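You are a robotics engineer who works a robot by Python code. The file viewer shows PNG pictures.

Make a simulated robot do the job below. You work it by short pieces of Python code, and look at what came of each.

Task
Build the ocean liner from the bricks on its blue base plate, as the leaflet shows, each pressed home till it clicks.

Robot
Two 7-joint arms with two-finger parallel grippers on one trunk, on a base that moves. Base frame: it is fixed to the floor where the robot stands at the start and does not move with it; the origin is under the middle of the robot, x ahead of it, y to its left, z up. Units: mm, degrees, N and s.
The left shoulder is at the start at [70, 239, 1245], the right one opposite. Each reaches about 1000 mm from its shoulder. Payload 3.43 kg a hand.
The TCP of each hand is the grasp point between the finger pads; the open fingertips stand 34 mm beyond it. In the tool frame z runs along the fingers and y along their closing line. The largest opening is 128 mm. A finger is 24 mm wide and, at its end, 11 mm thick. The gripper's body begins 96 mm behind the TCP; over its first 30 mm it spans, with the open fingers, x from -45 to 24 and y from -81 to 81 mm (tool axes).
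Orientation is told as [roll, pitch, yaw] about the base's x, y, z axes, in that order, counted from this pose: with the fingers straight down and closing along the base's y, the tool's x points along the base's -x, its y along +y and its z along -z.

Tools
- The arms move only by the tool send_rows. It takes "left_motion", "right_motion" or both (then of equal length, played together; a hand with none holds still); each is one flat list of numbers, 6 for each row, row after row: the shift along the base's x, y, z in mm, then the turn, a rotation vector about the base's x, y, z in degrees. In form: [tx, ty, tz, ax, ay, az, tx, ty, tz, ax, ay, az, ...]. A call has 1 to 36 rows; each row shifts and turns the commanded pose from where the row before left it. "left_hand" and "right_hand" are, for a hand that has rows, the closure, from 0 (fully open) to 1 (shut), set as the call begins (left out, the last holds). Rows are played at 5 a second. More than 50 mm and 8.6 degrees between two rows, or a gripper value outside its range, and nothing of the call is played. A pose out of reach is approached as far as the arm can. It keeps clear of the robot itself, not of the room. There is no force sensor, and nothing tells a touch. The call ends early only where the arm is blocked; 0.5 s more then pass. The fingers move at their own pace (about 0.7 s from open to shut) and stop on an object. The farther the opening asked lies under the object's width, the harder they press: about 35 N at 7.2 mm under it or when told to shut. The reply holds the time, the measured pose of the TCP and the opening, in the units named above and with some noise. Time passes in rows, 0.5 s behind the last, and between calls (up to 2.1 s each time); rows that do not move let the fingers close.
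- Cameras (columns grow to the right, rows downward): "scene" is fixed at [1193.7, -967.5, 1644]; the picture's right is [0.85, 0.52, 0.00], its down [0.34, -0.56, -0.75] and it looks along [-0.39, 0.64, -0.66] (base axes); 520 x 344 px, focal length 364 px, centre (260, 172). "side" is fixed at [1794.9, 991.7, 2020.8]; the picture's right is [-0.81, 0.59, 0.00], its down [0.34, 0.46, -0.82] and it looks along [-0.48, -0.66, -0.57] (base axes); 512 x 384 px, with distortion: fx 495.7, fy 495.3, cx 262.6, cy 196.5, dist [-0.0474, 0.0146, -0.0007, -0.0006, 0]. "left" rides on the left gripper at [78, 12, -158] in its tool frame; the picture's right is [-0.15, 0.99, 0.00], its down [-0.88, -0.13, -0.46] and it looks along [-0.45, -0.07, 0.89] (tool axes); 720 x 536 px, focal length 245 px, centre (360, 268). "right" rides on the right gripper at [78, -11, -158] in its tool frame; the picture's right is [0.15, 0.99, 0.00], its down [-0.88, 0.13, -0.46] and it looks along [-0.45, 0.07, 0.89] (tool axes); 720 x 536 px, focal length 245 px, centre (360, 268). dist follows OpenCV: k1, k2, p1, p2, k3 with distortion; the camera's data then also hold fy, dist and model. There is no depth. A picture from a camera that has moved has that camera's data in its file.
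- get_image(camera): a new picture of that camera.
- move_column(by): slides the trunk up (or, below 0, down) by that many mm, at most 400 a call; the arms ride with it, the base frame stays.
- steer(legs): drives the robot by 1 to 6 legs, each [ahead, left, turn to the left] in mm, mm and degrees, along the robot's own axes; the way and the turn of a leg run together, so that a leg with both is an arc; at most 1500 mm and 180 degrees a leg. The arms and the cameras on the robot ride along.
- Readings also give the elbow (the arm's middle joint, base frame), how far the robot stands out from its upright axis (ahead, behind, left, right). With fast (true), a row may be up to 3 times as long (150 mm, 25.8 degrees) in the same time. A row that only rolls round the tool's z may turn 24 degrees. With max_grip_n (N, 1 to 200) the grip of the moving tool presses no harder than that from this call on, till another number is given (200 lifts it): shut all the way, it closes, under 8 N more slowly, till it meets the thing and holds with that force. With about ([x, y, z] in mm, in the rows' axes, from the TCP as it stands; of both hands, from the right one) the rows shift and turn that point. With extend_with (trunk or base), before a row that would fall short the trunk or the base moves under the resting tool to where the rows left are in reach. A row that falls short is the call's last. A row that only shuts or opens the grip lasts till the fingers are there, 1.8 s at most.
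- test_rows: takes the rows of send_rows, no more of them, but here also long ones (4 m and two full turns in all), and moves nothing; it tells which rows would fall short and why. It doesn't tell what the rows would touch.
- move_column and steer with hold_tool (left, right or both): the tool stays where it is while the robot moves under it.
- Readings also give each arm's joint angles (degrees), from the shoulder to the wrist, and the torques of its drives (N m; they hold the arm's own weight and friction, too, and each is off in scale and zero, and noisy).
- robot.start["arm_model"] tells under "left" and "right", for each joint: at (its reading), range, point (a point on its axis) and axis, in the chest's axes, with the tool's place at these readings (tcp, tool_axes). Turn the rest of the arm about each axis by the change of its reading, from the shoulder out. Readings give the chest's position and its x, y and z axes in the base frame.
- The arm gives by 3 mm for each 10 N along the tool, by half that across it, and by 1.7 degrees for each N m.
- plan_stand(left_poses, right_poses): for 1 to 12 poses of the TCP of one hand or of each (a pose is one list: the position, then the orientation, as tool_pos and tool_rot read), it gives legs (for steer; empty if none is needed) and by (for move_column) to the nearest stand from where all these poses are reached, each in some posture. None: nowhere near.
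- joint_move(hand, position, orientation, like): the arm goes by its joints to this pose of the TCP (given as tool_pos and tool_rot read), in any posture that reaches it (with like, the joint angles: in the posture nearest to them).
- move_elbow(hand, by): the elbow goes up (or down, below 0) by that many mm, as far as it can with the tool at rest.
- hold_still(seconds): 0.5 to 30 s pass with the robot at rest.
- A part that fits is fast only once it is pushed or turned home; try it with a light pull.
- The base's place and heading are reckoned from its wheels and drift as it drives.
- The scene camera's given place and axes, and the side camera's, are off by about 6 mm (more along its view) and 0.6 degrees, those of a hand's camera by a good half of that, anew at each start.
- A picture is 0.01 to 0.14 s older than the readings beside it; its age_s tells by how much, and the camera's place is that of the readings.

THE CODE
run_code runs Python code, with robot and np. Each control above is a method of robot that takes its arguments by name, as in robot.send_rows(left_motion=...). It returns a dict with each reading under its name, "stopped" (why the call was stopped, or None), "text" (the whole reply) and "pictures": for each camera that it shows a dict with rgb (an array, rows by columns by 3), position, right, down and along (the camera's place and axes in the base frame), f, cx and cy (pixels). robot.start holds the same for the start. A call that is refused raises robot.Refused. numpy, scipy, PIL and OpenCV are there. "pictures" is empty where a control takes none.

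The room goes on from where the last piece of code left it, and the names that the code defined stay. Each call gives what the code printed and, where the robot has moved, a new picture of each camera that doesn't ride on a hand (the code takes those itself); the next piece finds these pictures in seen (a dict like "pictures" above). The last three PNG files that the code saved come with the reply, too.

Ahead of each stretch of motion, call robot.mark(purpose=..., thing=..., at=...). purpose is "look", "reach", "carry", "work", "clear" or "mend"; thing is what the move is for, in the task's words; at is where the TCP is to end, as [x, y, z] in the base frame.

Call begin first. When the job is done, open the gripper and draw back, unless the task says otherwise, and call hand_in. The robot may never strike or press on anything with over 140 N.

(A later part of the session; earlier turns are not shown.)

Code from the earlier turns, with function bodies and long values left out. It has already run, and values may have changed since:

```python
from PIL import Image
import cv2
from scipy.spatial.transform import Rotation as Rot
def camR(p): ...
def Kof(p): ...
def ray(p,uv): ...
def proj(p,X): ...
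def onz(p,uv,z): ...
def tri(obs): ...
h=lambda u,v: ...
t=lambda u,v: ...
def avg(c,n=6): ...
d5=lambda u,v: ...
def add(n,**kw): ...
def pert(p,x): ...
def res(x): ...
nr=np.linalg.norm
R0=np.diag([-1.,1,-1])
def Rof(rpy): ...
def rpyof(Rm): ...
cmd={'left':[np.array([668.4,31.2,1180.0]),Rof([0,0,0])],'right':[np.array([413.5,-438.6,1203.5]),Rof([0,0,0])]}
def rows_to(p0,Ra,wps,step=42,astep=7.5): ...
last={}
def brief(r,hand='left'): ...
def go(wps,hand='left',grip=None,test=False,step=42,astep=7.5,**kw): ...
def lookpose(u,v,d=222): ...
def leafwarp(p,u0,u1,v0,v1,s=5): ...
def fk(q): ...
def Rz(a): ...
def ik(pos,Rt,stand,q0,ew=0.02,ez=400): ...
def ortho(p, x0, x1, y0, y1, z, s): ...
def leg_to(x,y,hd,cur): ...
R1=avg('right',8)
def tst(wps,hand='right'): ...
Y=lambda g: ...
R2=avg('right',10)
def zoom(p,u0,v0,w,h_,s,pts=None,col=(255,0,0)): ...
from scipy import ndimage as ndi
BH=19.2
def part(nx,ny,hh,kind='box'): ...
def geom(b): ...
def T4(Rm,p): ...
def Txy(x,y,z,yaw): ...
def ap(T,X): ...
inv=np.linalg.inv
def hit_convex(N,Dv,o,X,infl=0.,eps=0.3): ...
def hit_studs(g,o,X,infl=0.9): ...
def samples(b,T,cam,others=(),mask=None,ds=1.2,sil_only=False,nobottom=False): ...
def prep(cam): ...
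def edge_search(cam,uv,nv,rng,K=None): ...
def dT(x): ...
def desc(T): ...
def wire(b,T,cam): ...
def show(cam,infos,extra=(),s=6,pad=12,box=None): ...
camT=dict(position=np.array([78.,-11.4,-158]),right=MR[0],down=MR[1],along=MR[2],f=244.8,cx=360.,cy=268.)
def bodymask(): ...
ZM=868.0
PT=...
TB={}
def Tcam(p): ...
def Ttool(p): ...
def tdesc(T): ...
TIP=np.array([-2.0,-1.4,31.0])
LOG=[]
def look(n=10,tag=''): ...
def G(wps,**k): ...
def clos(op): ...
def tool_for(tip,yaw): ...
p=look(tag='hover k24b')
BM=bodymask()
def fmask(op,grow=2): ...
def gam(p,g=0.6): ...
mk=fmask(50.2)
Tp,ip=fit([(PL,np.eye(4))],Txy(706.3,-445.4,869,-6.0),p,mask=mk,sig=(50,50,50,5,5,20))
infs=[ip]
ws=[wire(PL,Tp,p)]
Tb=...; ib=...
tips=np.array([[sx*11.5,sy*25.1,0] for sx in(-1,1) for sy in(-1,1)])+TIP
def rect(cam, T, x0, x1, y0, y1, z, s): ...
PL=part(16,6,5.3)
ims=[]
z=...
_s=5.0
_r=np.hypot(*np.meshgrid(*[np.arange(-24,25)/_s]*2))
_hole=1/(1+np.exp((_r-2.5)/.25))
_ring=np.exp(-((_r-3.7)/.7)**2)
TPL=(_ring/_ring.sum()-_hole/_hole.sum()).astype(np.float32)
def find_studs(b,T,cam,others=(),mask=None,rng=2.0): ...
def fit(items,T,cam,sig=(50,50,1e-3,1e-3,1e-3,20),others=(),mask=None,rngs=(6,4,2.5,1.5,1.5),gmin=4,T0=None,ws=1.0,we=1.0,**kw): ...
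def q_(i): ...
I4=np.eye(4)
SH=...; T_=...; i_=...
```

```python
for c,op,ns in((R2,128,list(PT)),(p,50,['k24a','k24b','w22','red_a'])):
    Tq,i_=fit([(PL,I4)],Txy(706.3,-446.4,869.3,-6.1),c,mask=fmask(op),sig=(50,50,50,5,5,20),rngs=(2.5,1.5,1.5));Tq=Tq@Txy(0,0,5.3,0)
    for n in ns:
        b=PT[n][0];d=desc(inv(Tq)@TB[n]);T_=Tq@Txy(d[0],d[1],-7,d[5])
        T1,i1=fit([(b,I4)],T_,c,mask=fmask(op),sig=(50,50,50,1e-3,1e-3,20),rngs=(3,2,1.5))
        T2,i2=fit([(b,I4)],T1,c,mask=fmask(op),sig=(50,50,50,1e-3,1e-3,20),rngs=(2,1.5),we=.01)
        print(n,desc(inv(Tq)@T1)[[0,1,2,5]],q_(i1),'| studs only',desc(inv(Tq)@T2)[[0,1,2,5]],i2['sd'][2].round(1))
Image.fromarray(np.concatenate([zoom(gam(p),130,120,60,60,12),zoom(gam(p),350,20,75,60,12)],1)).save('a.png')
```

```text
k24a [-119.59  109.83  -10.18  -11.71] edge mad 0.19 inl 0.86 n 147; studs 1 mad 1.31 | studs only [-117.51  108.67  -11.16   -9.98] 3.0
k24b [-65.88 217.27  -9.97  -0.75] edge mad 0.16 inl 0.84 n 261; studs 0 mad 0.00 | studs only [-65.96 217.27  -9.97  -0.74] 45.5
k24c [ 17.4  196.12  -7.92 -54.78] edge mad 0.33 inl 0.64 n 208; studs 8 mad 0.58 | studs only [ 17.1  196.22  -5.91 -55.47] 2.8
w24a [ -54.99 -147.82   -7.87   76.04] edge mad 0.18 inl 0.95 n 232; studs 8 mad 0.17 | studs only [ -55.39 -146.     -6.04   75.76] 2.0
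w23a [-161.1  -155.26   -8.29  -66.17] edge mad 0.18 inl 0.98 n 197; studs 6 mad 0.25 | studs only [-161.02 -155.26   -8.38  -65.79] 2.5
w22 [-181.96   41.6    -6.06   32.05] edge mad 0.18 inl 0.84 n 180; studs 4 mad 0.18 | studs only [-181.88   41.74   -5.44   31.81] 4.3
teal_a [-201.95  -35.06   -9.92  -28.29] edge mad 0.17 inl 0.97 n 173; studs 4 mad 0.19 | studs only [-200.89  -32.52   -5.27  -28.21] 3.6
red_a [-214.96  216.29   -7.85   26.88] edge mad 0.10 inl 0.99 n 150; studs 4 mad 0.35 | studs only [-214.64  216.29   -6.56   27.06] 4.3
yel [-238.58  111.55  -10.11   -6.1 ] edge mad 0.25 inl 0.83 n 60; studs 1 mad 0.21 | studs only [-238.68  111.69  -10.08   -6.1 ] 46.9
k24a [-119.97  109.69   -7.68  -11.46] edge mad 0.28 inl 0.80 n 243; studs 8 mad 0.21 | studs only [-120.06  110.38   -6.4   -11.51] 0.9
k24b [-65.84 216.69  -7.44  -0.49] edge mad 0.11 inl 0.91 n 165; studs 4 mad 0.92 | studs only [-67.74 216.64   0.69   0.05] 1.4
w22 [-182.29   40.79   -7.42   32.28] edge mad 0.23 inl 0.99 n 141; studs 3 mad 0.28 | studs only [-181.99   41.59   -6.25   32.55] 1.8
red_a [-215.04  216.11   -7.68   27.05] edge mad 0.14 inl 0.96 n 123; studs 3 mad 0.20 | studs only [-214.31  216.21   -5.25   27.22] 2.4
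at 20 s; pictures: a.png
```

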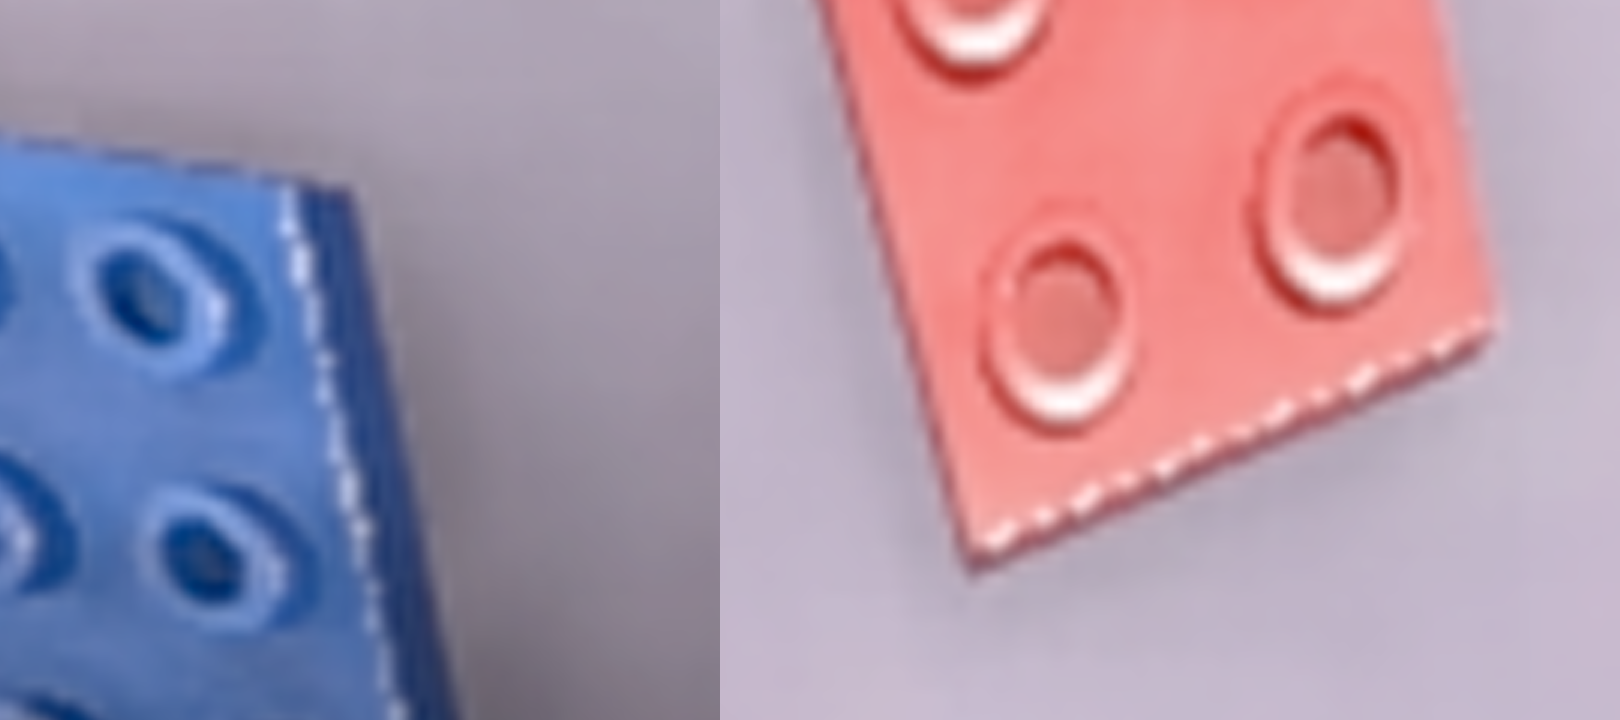

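```python
GAP=0.5; PT_H=6.0; PL=part(16,6,PT_H)
def yawof(T): return rpyof(T[:3,:3])[2]
def wrap(a,m=360): return (a+m/2)%m-m/2
def cyaw(): return yawof(T4(cmd['right'][1],[0,0,0]))
def delta_to(p,tip,yaw):
    # command that brings the fingertips' middle to tip, in picture p's frame
    dy=wrap(yaw-yawof(p['T']));Rn=Rz(dy)@p['T'][:3,:3]
    d=np.array(tip)-Rn@TIP-p['T'][:3,3]
    return p['cmd'][:3,3]+d,Rz(dy)@p['cmd'][:3,:3],d,dy
def grip(c,**k):
    r=robot.send_rows(right_motion=[0.]*6,right_hand=float(c),**k);last['r']=r;brief(r,'right');return r
def tq(r=None): return (r or last['r'])['right_joint torques']
b=PT['k24b'][0];Tb,ib=fit([(b,I4)],Tb,p,mask=mk,ws=0,rngs=(2,1.5));print(desc(Tb),q_(ib))
pc,Rc,d,dy=delta_to(p,[*Tb[:2,3],ZM+7],desc(Tb)[5]);print(d,dy)
robot.mark(purpose='reach',thing='black 2x4 brick',at=[float(v) for v in pc])
r=G([(pc,Rc,14)])
r=grip(1.0);print(tq())
p=look(16,'grip k24b');mk=fmask(r['right_opening'])
Tb2,ib=fit([(b,I4)],Tb,p,mask=mk,ws=0,rngs=(3,2,1.5));print(desc(Tb2),q_(ib))
Tq,iq=fit([(PL,I4)],Txy(706.3,-447,868.4,-6.1),p,mask=mk,sig=(50,50,50,5,5,20),rngs=(4,2.5,1.5));print(desc(Tq),q_(iq))
Image.fromarray(show(gam(p),[ib],[wire(b,Tb2,p)],s=9,box=(290,185,440,310))).save('a.png')
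```

```text
[ 663.19 -224.75  868.      0.      0.     -6.63] edge mad 0.13 inl 0.89 n 161; studs 0 mad 0.00
[ -1.28  -0.5  -26.78] -0.07406229844232826
t 21.2 pos [660.3, -223.0, 905.2] rot [0.1, -0.1, -6.6] open 50.2 stopped None | cmd [ 659.8 -222.2  905.9] [ 0.   0.  -6.6]
   q [73.1, 51.3, -97.5, 118.7, -109.7, 77.1, -82.8] elbow [632.0, -549.9, 1229.7] chest [113.6, -151.6, 1318.2]
t 22.2 pos [660.5, -223.3, 904.9] rot [0.1, 0.0, -6.6] open 30.8 stopped None | cmd [ 659.8 -222.2  905.9] [ 0.   0.  -6.6]
   q [73.1, 51.3, -97.5, 118.6, -109.6, 77.2, -82.9] elbow [632.0, -549.9, 1229.7] chest [113.5, -151.6, 1318.2]
[22.02, 4.27, 9.54, 2.07, 0.14, 0.0, -0.01]
  cam-tool [ 660.98 -223.93  905.5    -0.02    0.22   -6.53]  minus cmd [ 1.16 -1.77 -0.42 -0.02  0.22  0.07]
[ 662.83 -225.49  868.      0.      0.     -7.08] edge mad 0.10 inl 0.99 n 103; studs 0 mad 0.00
[ 705.71 -446.68  867.96    0.03   -0.36   -6.04] edge mad 0.25 inl 0.83 n 420; studs 58 mad 0.14
at 22 s; pictures: scene, side, a.png
```

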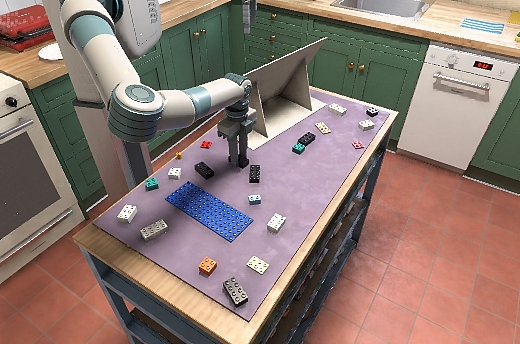

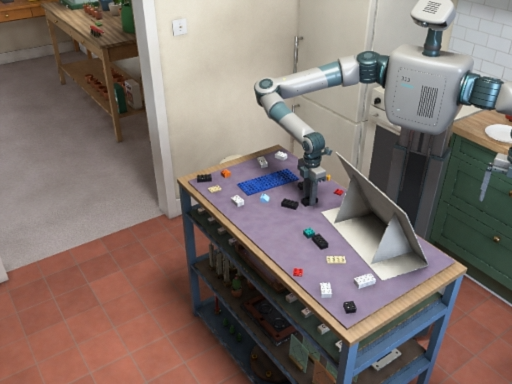

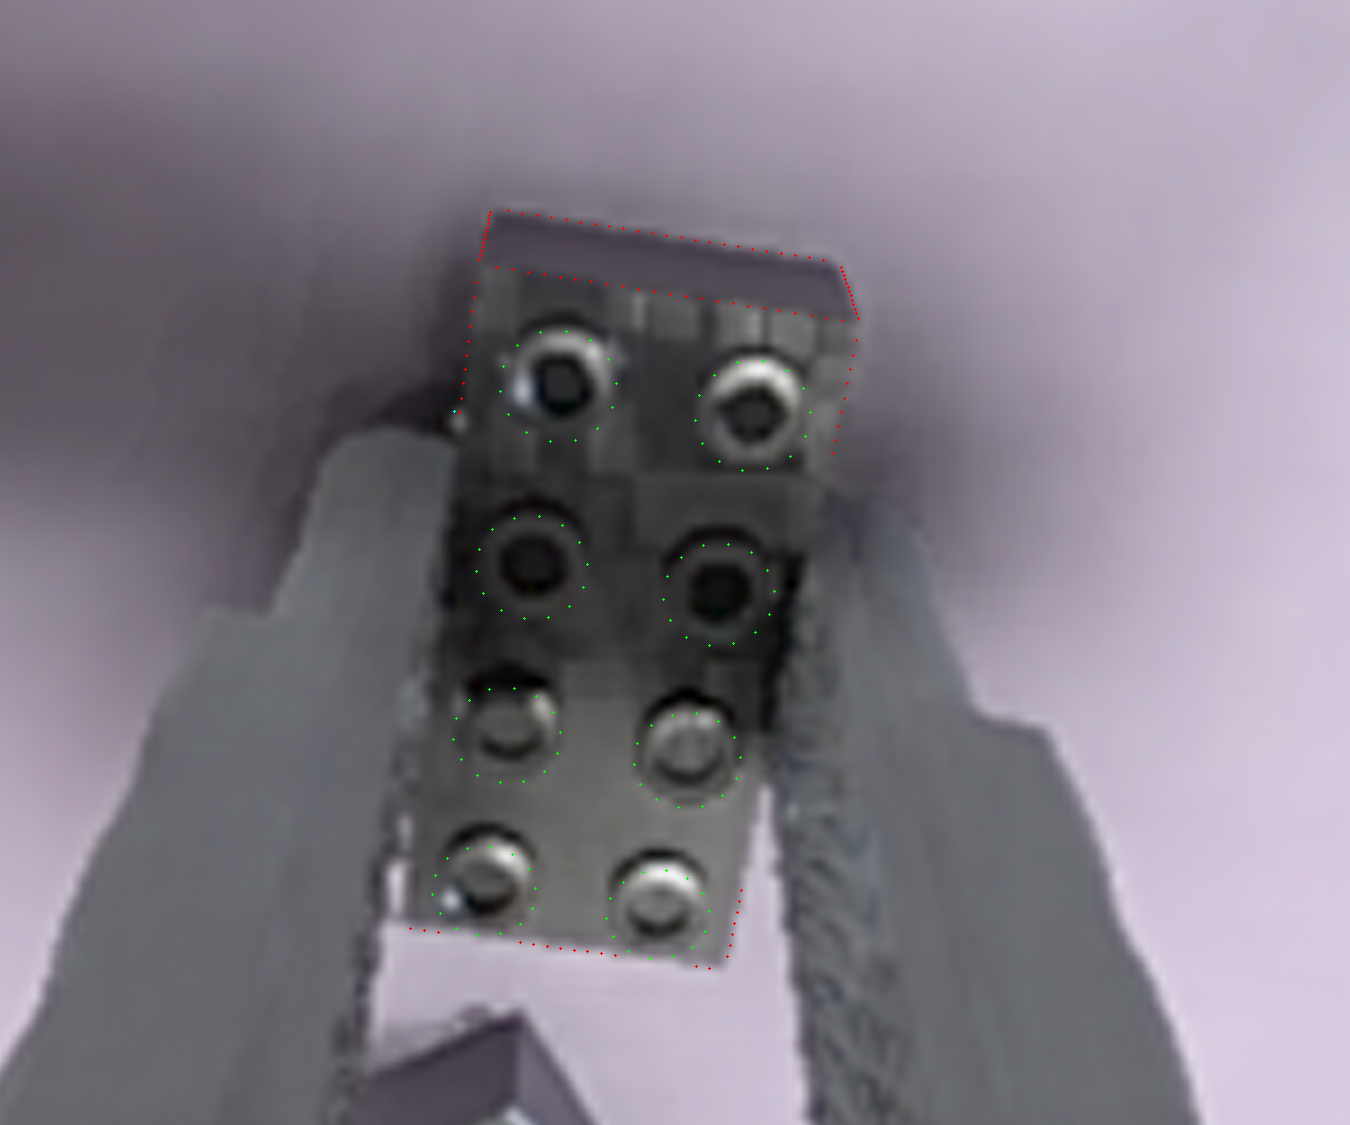

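```python
def cell(i0,i1,j0,j1,z): return np.array([((i0+i1)/2-7.5)*16,((j0+j1)/2-2.5)*16,z])
z1=PT_H;z2=z1+BH;z3=z2+BH;z4=z3+BH;z5=z4+BH
dq=desc(inv(Tq)@Tb2);Tb3,ib=fit([(b,I4)],Tq@Txy(dq[0],dq[1],0,dq[5]),p,mask=mk,ws=0,rngs=(2,1.5));print(desc(Tb3),q_(ib))
Hb=inv(p['T'])@Tb3;print('in hand',desc(R0_:=T4(R0,[0,0,0])@Hb))
Tplate=Tq.copy()
built=[(PL,I4)]
tgt=T4(I4[:3,:3],cell(5,8,3,4,z1))
def cmd_for(p,Tq,tgt,Hb,up=0,off=(0,0)):
    # command that brings the held part (Hb in the tool) to tgt (in the plate's frame), raised by up; turns only about z
    Tw=Tq@Txy(off[0],off[1],up,0)@tgt;Tn=p['T']@Hb
    dy=wrap(desc(Tw)[5]-desc(Tn)[5]);d=Tw[:3,3]-(p['T'][:3,3]+Rz(dy)@(Tn[:3,3]-p['T'][:3,3]))
    return p['cmd'][:3,3]+d,Rz(dy)@p['cmd'][:3,:3]
pc,Rc=cmd_for(p,Tq,tgt,Hb,up=SH+6);p0=cmd['right'][0];print(pc,rpyof(Rc))
robot.mark(purpose='carry',thing='black 2x4 brick',at=[float(v) for v in pc-[0,0,SH+6]])
r=G([(p0+[0,-2,18],None,18),(p0+[2,-25,42],None),(pc+[-3,30,28],Rc),(pc+[0,4,14],Rc),(pc,Rc,14)])
p=look(16,'hover1');mk=fmask(r['right_opening']);print(tq())
Image.fromarray(gam(p,.8)['rgb']).resize((1440,1072),Image.LANCZOS).save('a.png')
```

```text
[ 663.01 -225.47  867.65    0.04   -0.36   -7.1 ] edge mad 0.07 inl 0.99 n 103; studs 0 mad 0.00
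in hand [  2.33  -1.28 -37.84   0.06  -0.58  -0.58]
[ 688.16 -425.8   922.63] [ 0.    0.   -5.54]
t 24.8 pos [686.7, -425.6, 921.8] rot [-0.1, -0.2, -5.6] open 30.8 stopped None | cmd [ 688.2 -425.8  922.6] [ 0.   0.  -5.5]
   q [74.0, 77.0, -97.8, 117.5, -104.9, 71.1, -110.9] elbow [513.4, -693.9, 1274.5] chest [112.5, -151.2, 1316.8]
  cam-tool [ 687.98 -426.53  922.46   -0.21   -0.     -5.37]  minus cmd [-0.18 -0.73 -0.17 -0.21 -0.    0.17]
[13.74, 6.41, 9.6, 1.57, 0.03, -0.08, -0.03]
at 25 s; pictures: scene, side, a.png
```

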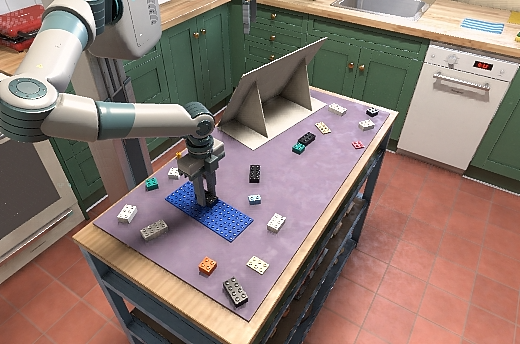

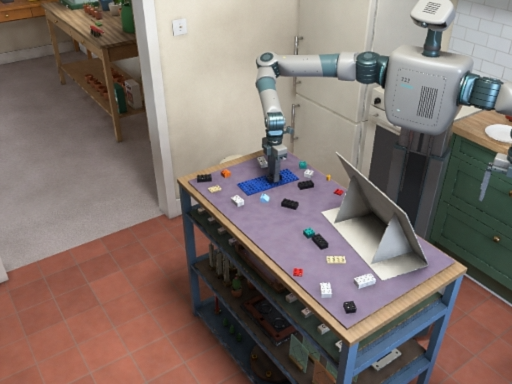

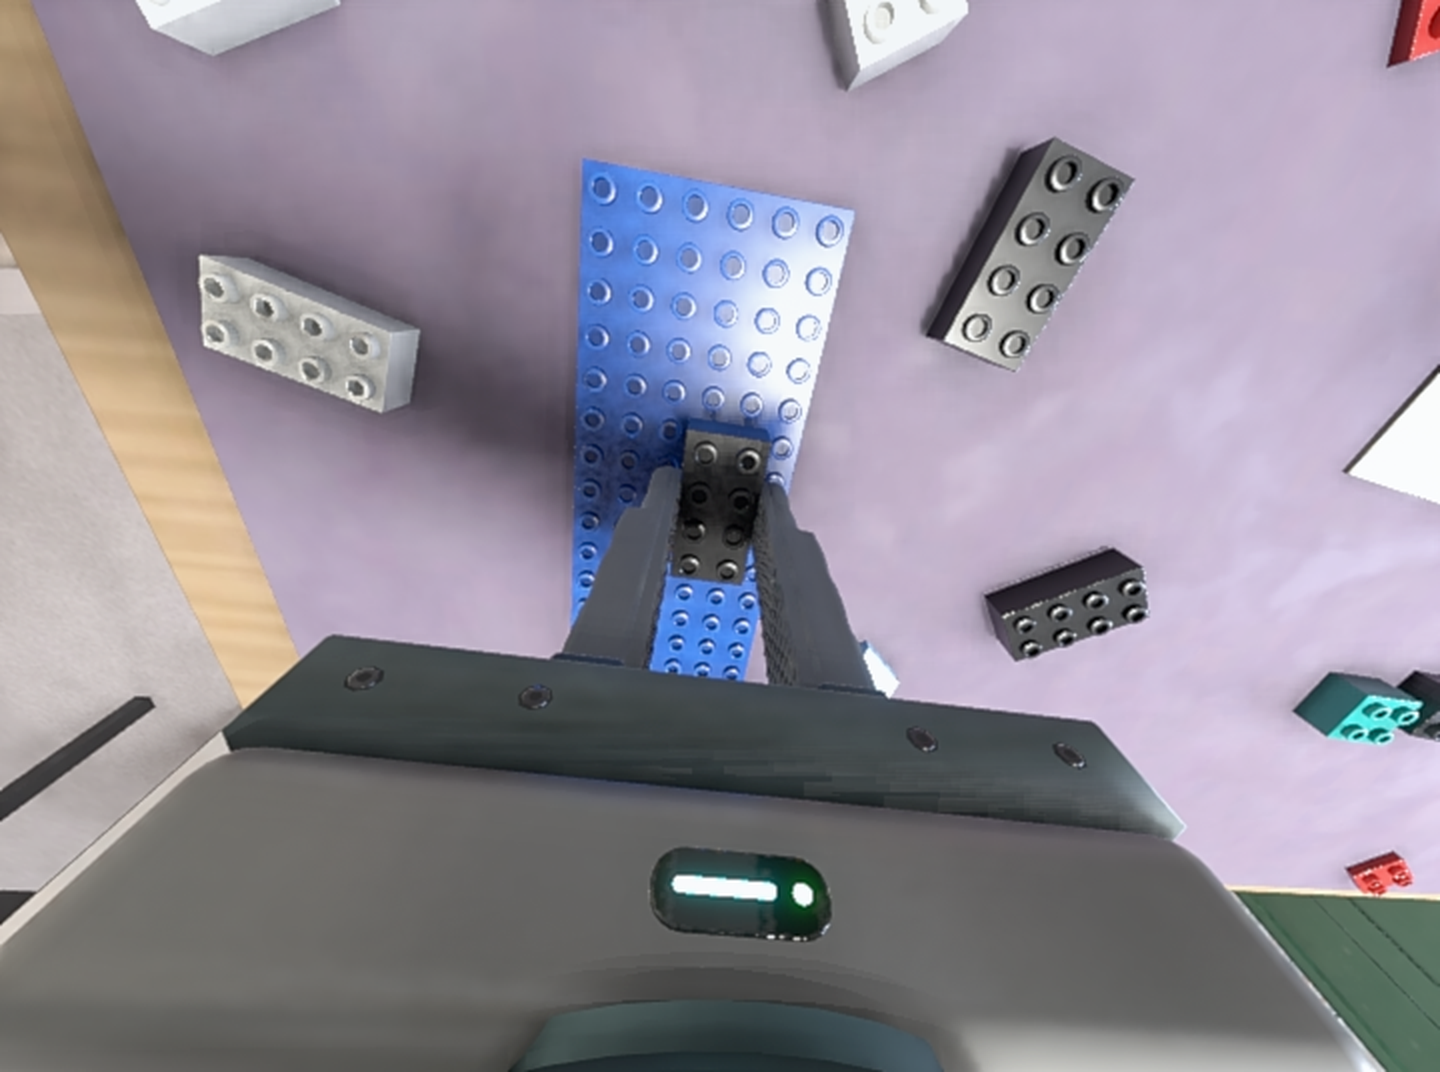

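```python
def fitplate(p,mk,held=None,T=None,sig=(50,50,50,.3,.3,20),rngs=(4,2.5,1.5,1.5),**k):
    return fit(built,Tplate if T is None else T,p,mask=mk,others=[] if held is None else [held],sig=sig,rngs=rngs,**k)
held=(b,p['T']@Hb)
for kw in(dict(),dict(ws=0),dict(we=.01),dict(sig=(50,50,50,5,5,20))):
    Tq,iq=fitplate(p,mk,held,**kw);print(kw,desc(Tq),q_(iq),iq['sd']);print('   brick-target',desc(inv(Tq@tgt)@p['T']@Hb))
Tq,iq=fitplate(p,mk,held)
Th,ih=fit([(b,I4)],p['T']@Hb,p,mask=mk,ws=0,rngs=(2,1.5));print('held refit',desc(inv(p['T']@Hb)@Th),q_(ih))
z=show(gam(p,.8),[iq,ih],[wire(b,Th,p)],s=5,box=(270,70,440,345))
for X,U in zip(iq['SX'],iq['SU']):
    a=(proj(p,ap(Tq,X))[0]-[270,70])*5;e=(U-[270,70])*5;cv2.line(z,tuple(a.round().astype(int)),tuple((a+(e-a)*5).round().astype(int)),(255,255,0),1);cv2.circle(z,tuple(a.round().astype(int)),2,(255,0,0),-1)
Image.fromarray(z).save('a.png')
Image.fromarray(rect(gam(p,.8),Tq,-136,-20,-56,56,PT_H+SH,9)).save('b.png')
```

```text
{} [ 705.73 -445.6   868.97   -0.36   -0.26   -6.1 ] edge mad 0.11 inl 1.00 n 298; studs 31 mad 0.23 [0.04 0.06 0.17 0.2  0.13 0.04]
   brick-target [-1.25 -0.42  9.84  0.21 -0.33  0.15]
{'ws': 0} [ 705.71 -445.75  869.05    0.01   -0.31   -6.14] edge mad 0.09 inl 1.00 n 299; studs 0 mad 0.00 [0.07 0.1  0.33 0.29 0.21 0.06]
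   brick-target [-1.25 -0.17  9.67 -0.16 -0.28  0.2 ]
{'we': 0.01} [ 705.69 -445.35  869.13    0.08   -0.03   -6.07] edge mad 0.36 inl 0.78 n 297; studs 34 mad 0.20 [0.06 0.1  0.21 0.26 0.18 0.06]
   brick-target [-1.24 -0.53  9.49 -0.23 -0.55  0.13]
{'sig': (50, 50, 50, 5, 5, 20)} [ 705.73 -445.6   869.     -0.74   -0.29   -6.09] edge mad 0.10 inl 1.00 n 298; studs 30 mad 0.22 [0.04 0.06 0.18 0.27 0.14 0.04]
   brick-target [-1.24 -0.52  9.92  0.59 -0.29  0.15]
held refit [-0.05  0.09 -0.   -0.    0.    0.22] edge mad 0.11 inl 0.90 n 110; studs 0 mad 0.00
at 25 s; pictures: a.png, b.png
```

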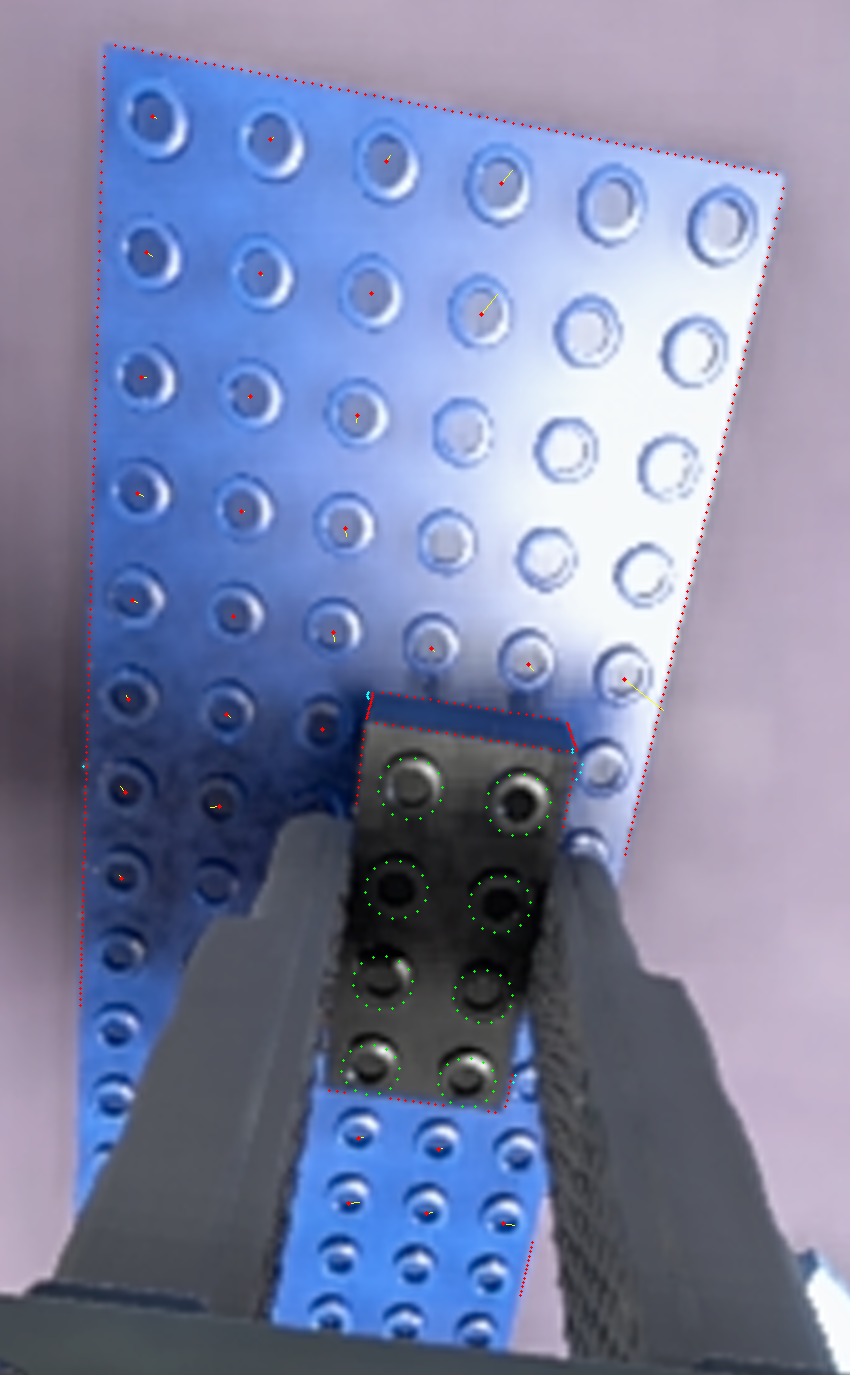

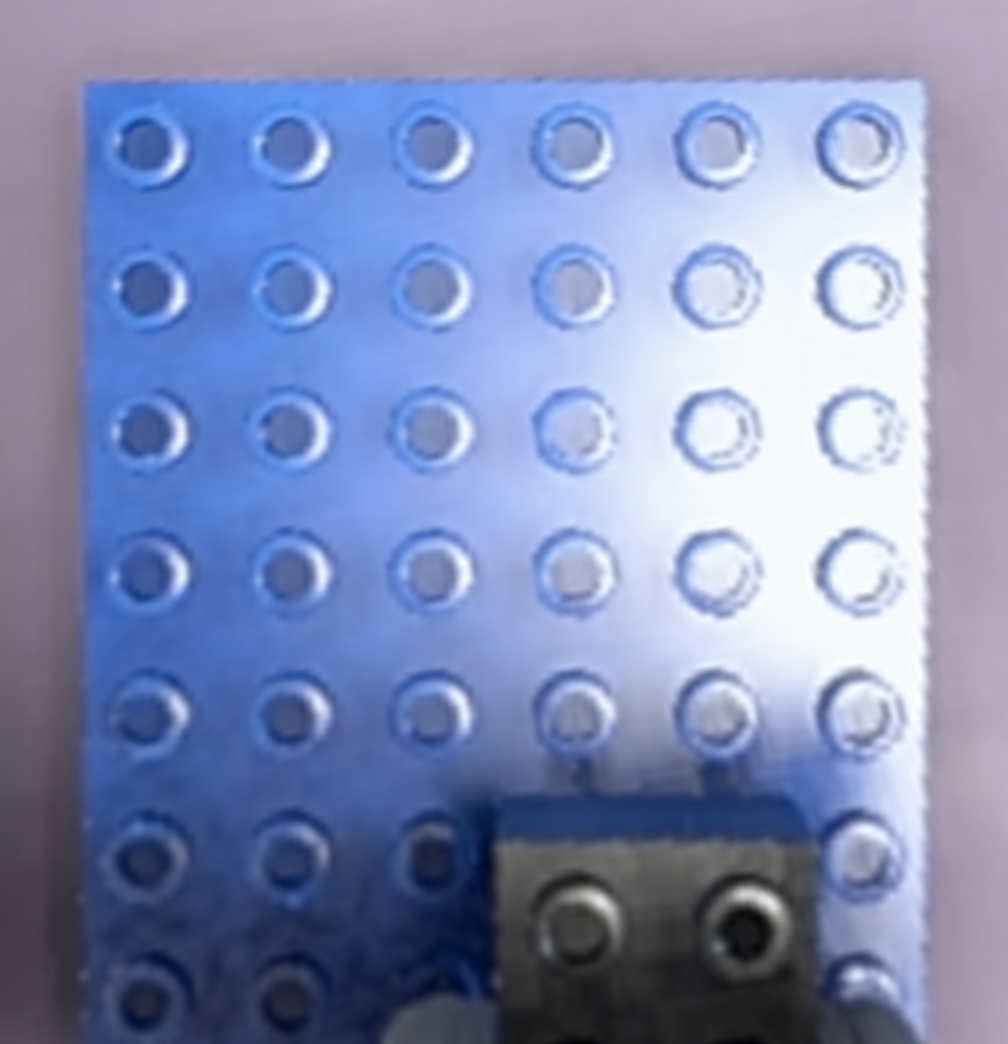

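```python
Hb=Hb@Txy(0,0.04,0,0.11)
def measure(p,b,Hb,tgt,verbose=True,**k):
    global Tplate
    mk=fmask(p['r']['right_opening']);held=(b,p['T']@Hb)
    Tq,iq=fitplate(p,mk,held,**k);p['Tq']=Tq;p['iq']=iq;p['mk']=mk
    e=desc(inv(Tq@tgt)@p['T']@Hb);p['err']=e
    if verbose: print('  plate',desc(Tq),q_(iq));print('  PART-TARGET',e,' tq',tq(p['r']))
    return Tq,iq
pc,Rc=cmd_for(p,Tq,tgt,Hb,up=SH+1.0)
r=G([(pc,Rc,3)])
p=look(16,'near1');Tq,iq=measure(p,b,Hb,tgt)
```

```text
t 25.8 pos [689.6, -425.7, 918.3] rot [-0.1, 0.0, -5.8] open 30.8 stopped None | cmd [ 689.5 -425.6  918.3] [ 0.   0.  -5.8]
   q [73.6, 76.7, -97.9, 117.0, -105.0, 70.8, -110.6] elbow [516.8, -692.1, 1274.1] chest [112.6, -151.0, 1316.8]
  cam-tool [ 689.87 -426.89  919.11   -0.06    0.06   -5.73]  minus cmd [ 0.39 -1.31  0.81 -0.06  0.06  0.08]
  plate [ 706.15 -445.98  869.65   -0.28   -0.28   -6.27] edge mad 0.09 inl 1.00 n 294; studs 30 mad 0.20
  PART-TARGET [ 0.1  -0.12  5.78  0.28 -0.24  0.07]  tq [13.98, 6.22, 9.74, 1.15, 0.15, 0.08, -0.02]
at 26 s; pictures: scene, side
```

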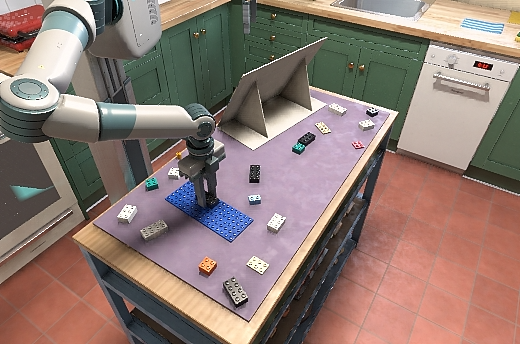

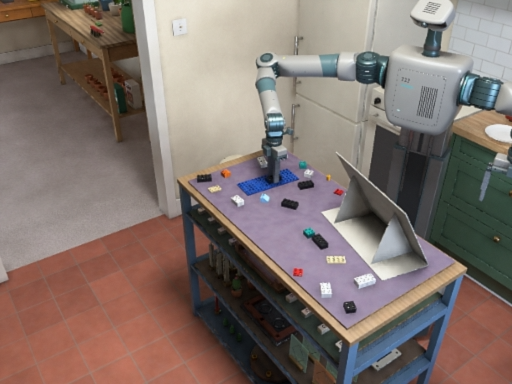

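```python
pc,Rc=cmd_for(p,Tq,tgt,Hb,up=0);home=pc.copy()
robot.mark(purpose='work',thing='black 2x4 brick',at=[float(v) for v in home])
r=G([(home-[0,0,2],Rc,2.6)])
p=look(16,'press1');Tq,iq=measure(p,b,Hb,tgt)
def heldcheck(p,b,Hb,zfree=False,**k):
    Th,ih=fit([(b,I4)],p['T']@Hb,p,mask=p['mk'],ws=0,rngs=(2.5,1.5,1.5),sig=(50,50,50 if zfree else 1e-3,1e-3,1e-3,20),**k);print('  held shift',desc(inv(p['T']@Hb)@Th),q_(ih));return Th,ih
Th,ih=heldcheck(p,b,Hb)
Image.fromarray(show(gam(p),[iq,ih],[],s=8,box=(290,170,430,310))).save('a.png')
```

```text
t 26.6 pos [689.0, -426.1, 916.2] rot [-0.1, -0.1, -5.8] open 30.8 stopped None | cmd [ 689.4 -425.5  910.5] [ 0.   0.  -5.9]
   q [73.1, 76.3, -97.9, 116.6, -105.3, 70.4, -110.6] elbow [517.3, -692.3, 1273.6] chest [112.1, -151.8, 1316.6]
  cam-tool [ 690.62 -426.21  915.32   -0.17   -0.11   -5.91]  minus cmd [ 1.2  -0.73  4.8  -0.17 -0.11 -0.02]
  plate [ 706.89 -445.47  868.69   -0.25   -0.36   -6.46] edge mad 0.11 inl 0.99 n 292; studs 31 mad 0.20
  PART-TARGET [ 0.14 -0.07  2.97  0.14 -0.34  0.08]  tq [9.61, 4.0, 6.74, 0.29, 0.21, -0.41, 0.01]
  held shift [-0.02 -0.04 -0.   -0.    0.   -0.07] edge mad 0.08 inl 0.95 n 110; studs 0 mad 0.00
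at 27 s; pictures: scene, side, a.png
```

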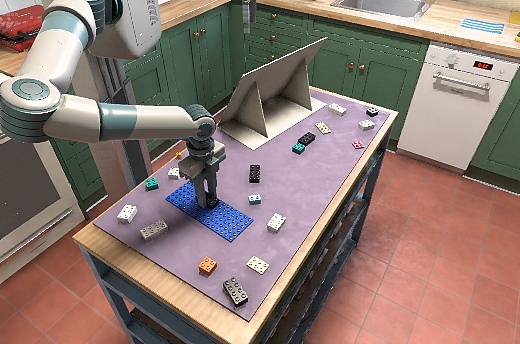

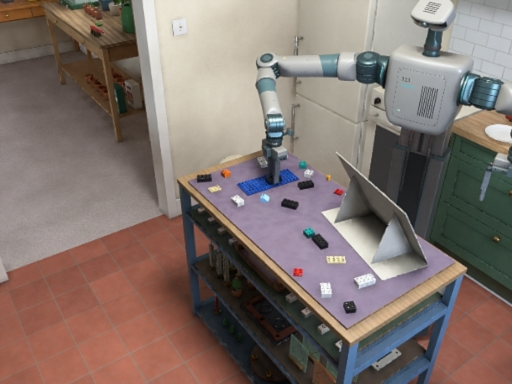

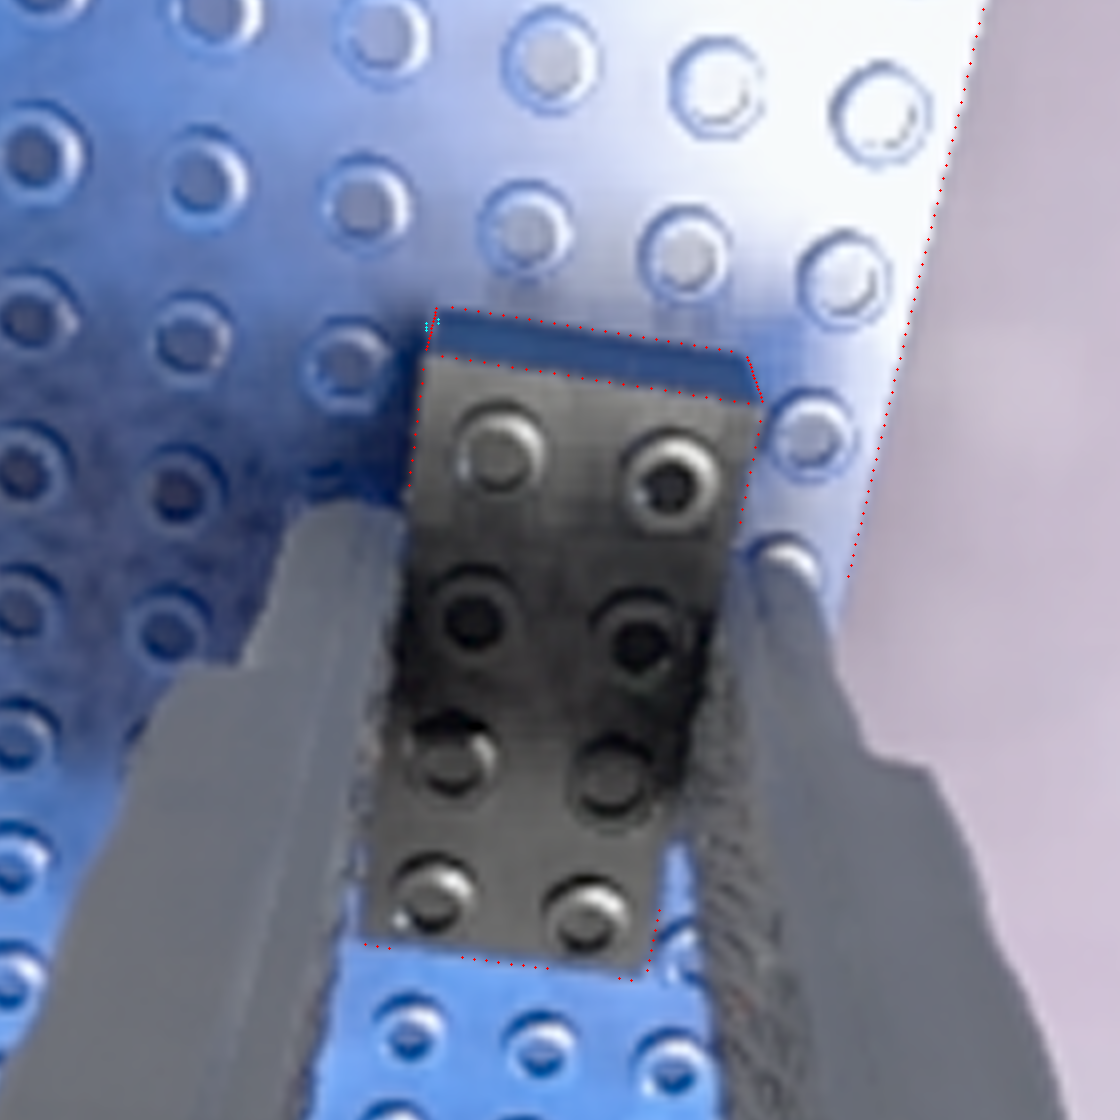

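```python
r=G([(home-[0,0,6.5],Rc,2.3)])
p=look(16,'press2');Tq,iq=measure(p,b,Hb,tgt);Th,ih=heldcheck(p,b,Hb)
```

```text
t 27.5 pos [689.4, -425.5, 913.8] rot [0.0, -0.1, -5.8] open 30.8 stopped None | cmd [ 689.4 -425.5  906. ] [ 0.   0.  -5.9]
   q [72.9, 76.2, -97.9, 116.3, -105.4, 70.1, -110.7] elbow [519.7, -690.0, 1271.2] chest [111.4, -151.1, 1316.0]
  cam-tool [ 690.12 -425.76  913.62   -0.17   -0.04   -5.91]  minus cmd [ 0.7  -0.28  7.6  -0.17 -0.04 -0.02]
  plate [ 706.32 -445.    868.61   -0.2    -0.22   -6.46] edge mad 0.10 inl 0.99 n 293; studs 31 mad 0.18
  PART-TARGET [ 0.14 -0.06  1.29  0.1  -0.4   0.08]  tq [7.64, 2.6, 5.57, -0.08, 0.08, -1.0, -0.02]
  held shift [-0.01 -0.07 -0.    0.    0.   -0.13] edge mad 0.09 inl 0.96 n 111; studs 0 mad 0.00
at 27 s; pictures: scene, side
```

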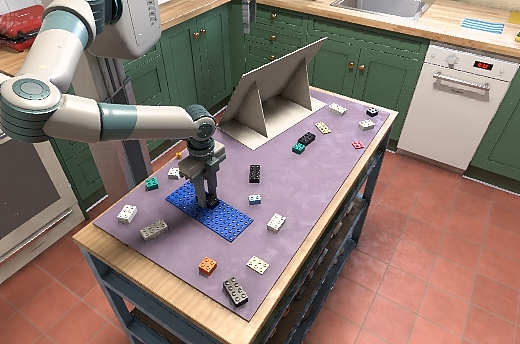

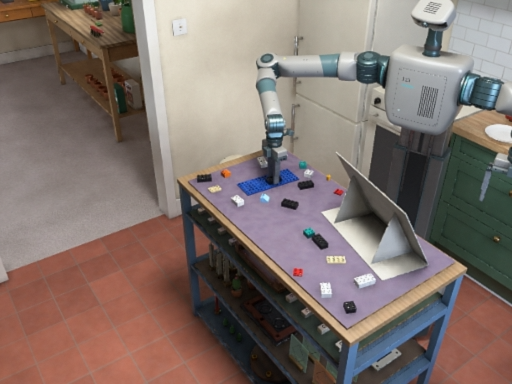

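```python
r=G([(home-[0,0,11],Rc,2.3)])
p=look(16,'press3');Tq,iq=measure(p,b,Hb,tgt);Th,ih=heldcheck(p,b,Hb)
```

```text
t 28.1 pos [689.4, -425.5, 913.8] rot [-0.1, -0.1, -5.9] open 30.8 stopped None | cmd [ 689.4 -425.5  901.5] [ 0.   0.  -5.9]
   q [72.8, 76.2, -97.8, 116.0, -105.2, 69.9, -111.0] elbow [519.7, -690.0, 1271.2] chest [109.1, -150.4, 1316.7]
  cam-tool [ 690.19 -425.83  913.56   -0.09    0.01   -5.91]  minus cmd [ 0.77 -0.35 12.04 -0.09  0.01 -0.02]
  plate [ 706.35 -445.04  869.13   -0.29   -0.28   -6.44] edge mad 0.12 inl 0.99 n 292; studs 30 mad 0.22
  PART-TARGET [ 0.16 -0.04  0.76  0.26 -0.28  0.07]  tq [4.78, 2.12, 2.98, -1.45, -0.39, -1.23, 0.03]
  held shift [-0.02 -0.05 -0.    0.   -0.   -0.14] edge mad 0.10 inl 0.95 n 111; studs 0 mad 0.00
at 28 s; pictures: scene, side
```

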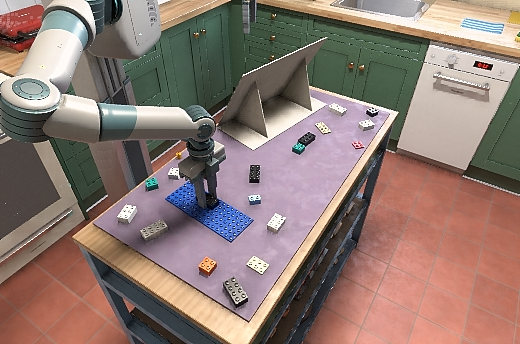

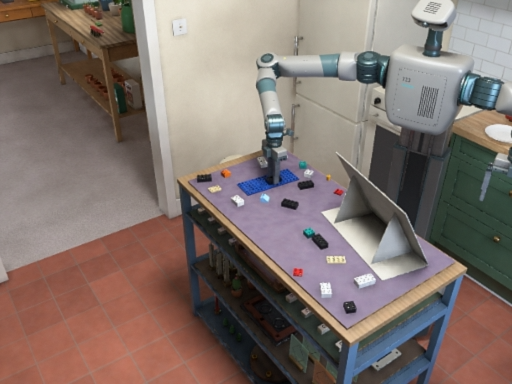

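```python
def incam(p):
    q=dict(camT);q['rgb']=p['rgb'];return q
def tipedge(p,op,sy,z=34):
    c=incam(p);xs=np.linspace(-9,7,17);X=np.c_[xs,np.full(17,sy*op/2-1.4),np.full(17,z)]+[-3,0,0]
    uv=proj(c,X);tv=proj(c,X+[.5,0,0])-uv;tv/=nr(tv,axis=1)[:,None];nv=np.c_[-tv[:,1],tv[:,0]]
    off,Gm=edge_search(c,uv,nv,2.5,np.zeros(17));d=ray(c,uv+nv*off[:,None]);Q=c['position']+d*((z-c['position'][2])/d[:,2])[:,None]
    return Q,Gm
res_={}
for nm,c,op in(('R1',R1,128.2),('R2',R2,128.2),('hov',LOG[0],50.2)):
    for sy in(-1,1):
        Q,Gm=tipedge(c,op,sy);res_[nm,sy]=np.median(Q[:,1]);print(nm,sy,Q[::2,1].round(2),Gm.mean().round(0))
for a in('R1','R2'):
    sp=(res_[a,1]-res_[a,-1])-(res_['hov',1]-res_['hov',-1]);print(a,sp,'tip z',192*78/sp-158)
ims=[]
for c,op in((R1,128.2),(LOG[0],50.2),(LOG[1],30.8)):
    Tf=T4(np.array([[0,0,-1.],[0,1,0],[1,0,0]]),[0,0,0])
    ims.append(np.concatenate([rect(gam(incam(c)),Tf,-10,45,sy*op/2-25,sy*op/2+25,-10,8) for sy in(-1,1)],1))
Image.fromarray(np.concatenate(ims,0)).save('a.png')
```

```text
R1 -1 [-66.6  -66.28 -66.46 -65.86 -65.85 -65.68 -66.04 -65.89 -65.88] 17.0
R1 1 [63.93 63.89 63.91 63.88 63.81 63.75 63.77 63.81 63.89] 77.0
R2 -1 [-65.89 -65.97 -66.39 -66.26 -65.97 -65.85 -65.98 -66.05 -66.08] 44.0
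R2 1 [63.91 63.87 63.92 63.88 63.81 63.75 63.79 63.85 63.88] 73.0
hov -1 [-26.86 -26.7  -26.76 -26.68 -26.71 -26.6  -26.64 -26.51 -28.38] 15.0
hov 1 [24.48 24.63 24.61 24.63 24.57 24.52 24.53 24.41 24.41] 44.0
R1 78.49890659424437 tip z 32.77972738410165
R2 78.63291434646061 tip z 32.45459683733691
at 28 s; pictures: a.png
```

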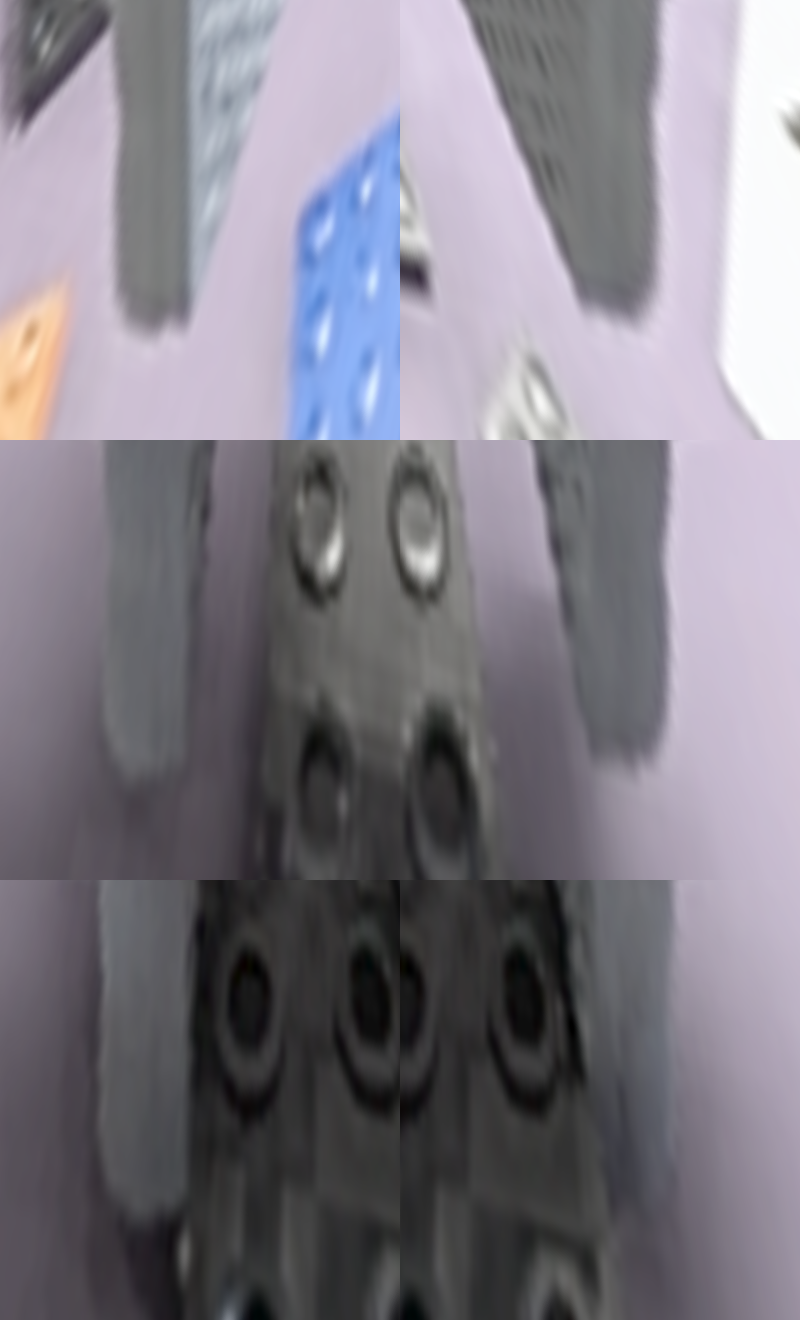

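```python
r=G([(home+[0,0,0],Rc,6),(home+[0,0,3.4],Rc,3.5)])
p=look(16,'pull1');Tq,iq=measure(p,b,Hb,tgt);Th,ih=heldcheck(p,b,Hb)
```

```text
t 29.2 pos [688.3, -426.9, 916.7] rot [-0.2, -0.1, -6.0] open 30.8 stopped None | cmd [ 689.4 -425.5  915.9] [ 0.   0.  -5.9]
   q [72.9, 76.5, -97.4, 116.8, -105.2, 70.6, -110.5] elbow [517.7, -691.8, 1271.6] chest [113.3, -151.5, 1315.0]
  cam-tool [ 690.19 -427.18  915.66   -0.15    0.08   -5.9 ]  minus cmd [ 0.77 -1.7  -0.26 -0.15  0.08 -0.01]
  plate [ 706.31 -446.43  871.2    -0.34   -0.25   -6.44] edge mad 0.13 inl 0.99 n 292; studs 30 mad 0.21
  PART-TARGET [ 0.15 -0.04  0.78  0.25 -0.25  0.07]  tq [14.65, 7.13, 10.15, 1.58, 0.14, 0.14, -0.1]
  held shift [-0.01 -0.02 -0.    0.    0.   -0.1 ] edge mad 0.10 inl 0.96 n 111; studs 0 mad 0.00
at 29 s; pictures: scene, side
```

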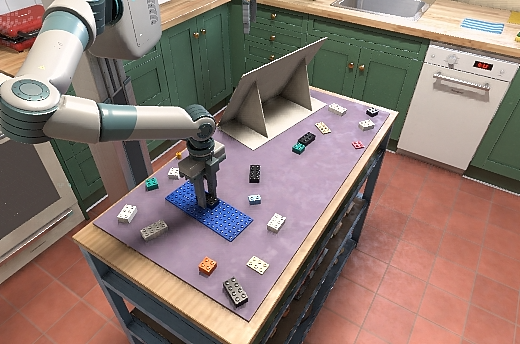

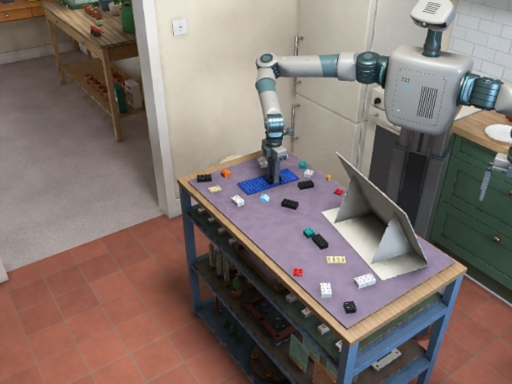

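```python
for pp in LOG[-6:]:
    out=[]
    for n in('k24a','w24a'):
        T1,i1=fit([(PT[n][0],I4)],TB[n],pp,mask=fmask(30.8),sig=(50,50,50,1e-3,1e-3,20),rngs=(4,2,1.5));out.append(T1)
    Tq_=pp.get('Tq',None)
    if Tq_ is not None: print(pp['tag'],[desc(inv(Tq_)@T1)[[0,1,2,5]] for T1 in out])
```

```text
near1 [array([-120.37,  110.45,   -0.11,  -11.56]), array([ -55.22, -146.84,   -1.77,   75.97])]
press1 [array([-120.83,  109.4 ,   -0.34,  -11.24]), array([ -54.55, -148.03,   -2.  ,   76.17])]
press2 [array([-120.82,  109.27,   -0.05,  -11.34]), array([ -54.53, -147.99,   -2.13,   76.19])]
press3 [array([-120.79,  109.3 ,   -0.27,  -11.28]), array([ -54.68, -147.76,   -1.44,   76.24])]
pull1 [array([-120.92,  109.6 ,   -2.27,  -11.26]), array([ -54.41, -147.49,   -3.9 ,   76.33])]
at 29 s; pictures: none, as the robot has not moved
```

```python
TIP=np.array([-2.7,-1.2,32.6])
built.append((b,tgt))
r=G([(home+[0,0,0.5],Rc,3)])
def rowsZ(p,n): return [(p,None)]*n
def hoverpose(Tb,b,gy,offx=0,clear=9):
    return tool_for(ap(Tb,[offx,0,0])*[1,1,0]+[0,0,ZM+b['h']+SH+clear],gy)
name='k24a';b=PT[name][0];Tb=Txy(598.4,-324.4,ZM,-17.7);gy=-107.7
ph=hoverpose(Tb,b,gy);p0=cmd['right'][0]
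robot.mark(purpose='clear',thing='black 2x4 brick',at=[float(v) for v in p0+[0,0,30]])
r=G(rowsZ(p0,2)+[(p0+[0,0,30],None,15)],grip=clos(44))
robot.mark(purpose='reach',thing='black 2x4 brick',at=[float(v) for v in ph-[0,0,25]])
r=G([(ph+[0,0,8],Y(gy)),(ph,Y(gy))],grip=clos(82),astep=8.4)
p=look(12,'hover k24a');mk=fmask(r['right_opening'])
Tb,ib=fit([(b,I4)],Tb,p,mask=mk,ws=0);print(desc(Tb),q_(ib))
Tq,iq=fitplate(p,mk);print(desc(Tq),q_(iq))
Image.fromarray(show(gam(p,.8),[iq,ib],[],s=2.2,box=(0,0,720,400))).save('a.png')
```

```text
t 29.8 pos [689.7, -426.6, 913.7] rot [-0.1, -0.2, -6.0] open 30.8 stopped None | cmd [ 689.4 -425.5  913. ] [ 0.   0.  -5.9]
   q [72.7, 76.4, -97.5, 116.7, -105.5, 70.3, -110.4] elbow [519.0, -696.4, 1272.3] chest [113.4, -151.6, 1315.1]
t 31.5 pos [689.6, -426.5, 942.1] rot [-0.1, -0.1, -6.0] open 43.5 stopped None | cmd [ 689.4 -425.5  943. ] [ 0.   0.  -5.9]
   q [76.7, 77.6, -97.8, 118.4, -103.0, 73.2, -110.8] elbow [515.6, -696.4, 1284.3] chest [113.5, -151.0, 1316.1]
t 34.7 pos [599.6, -322.3, 933.4] rot [0.0, -0.1, -107.8] open 81.8 stopped None | cmd [ 600.4 -322.2  933.3] [   0.     0.  -107.7]
   q [68.6, 67.6, -93.7, 133.6, -112.4, 79.2, 16.6] elbow [559.4, -651.8, 1245.2] chest [113.0, -151.4, 1319.0]
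  cam-tool [ 600.44 -323.52  934.56    0.1    -0.1  -107.69]  minus cmd [ 0.08 -1.33  1.26  0.1  -0.1   0.01]
[ 592.7  -325.43  868.     -0.     -0.    -17.66] edge mad 0.17 inl 0.77 n 212; studs 0 mad 0.00
[ 700.25 -444.06  870.56   -0.21   -0.06   -6.77] edge mad 0.27 inl 0.88 n 414; studs 41 mad 0.12
at 35 s; pictures: scene, side, a.png
```

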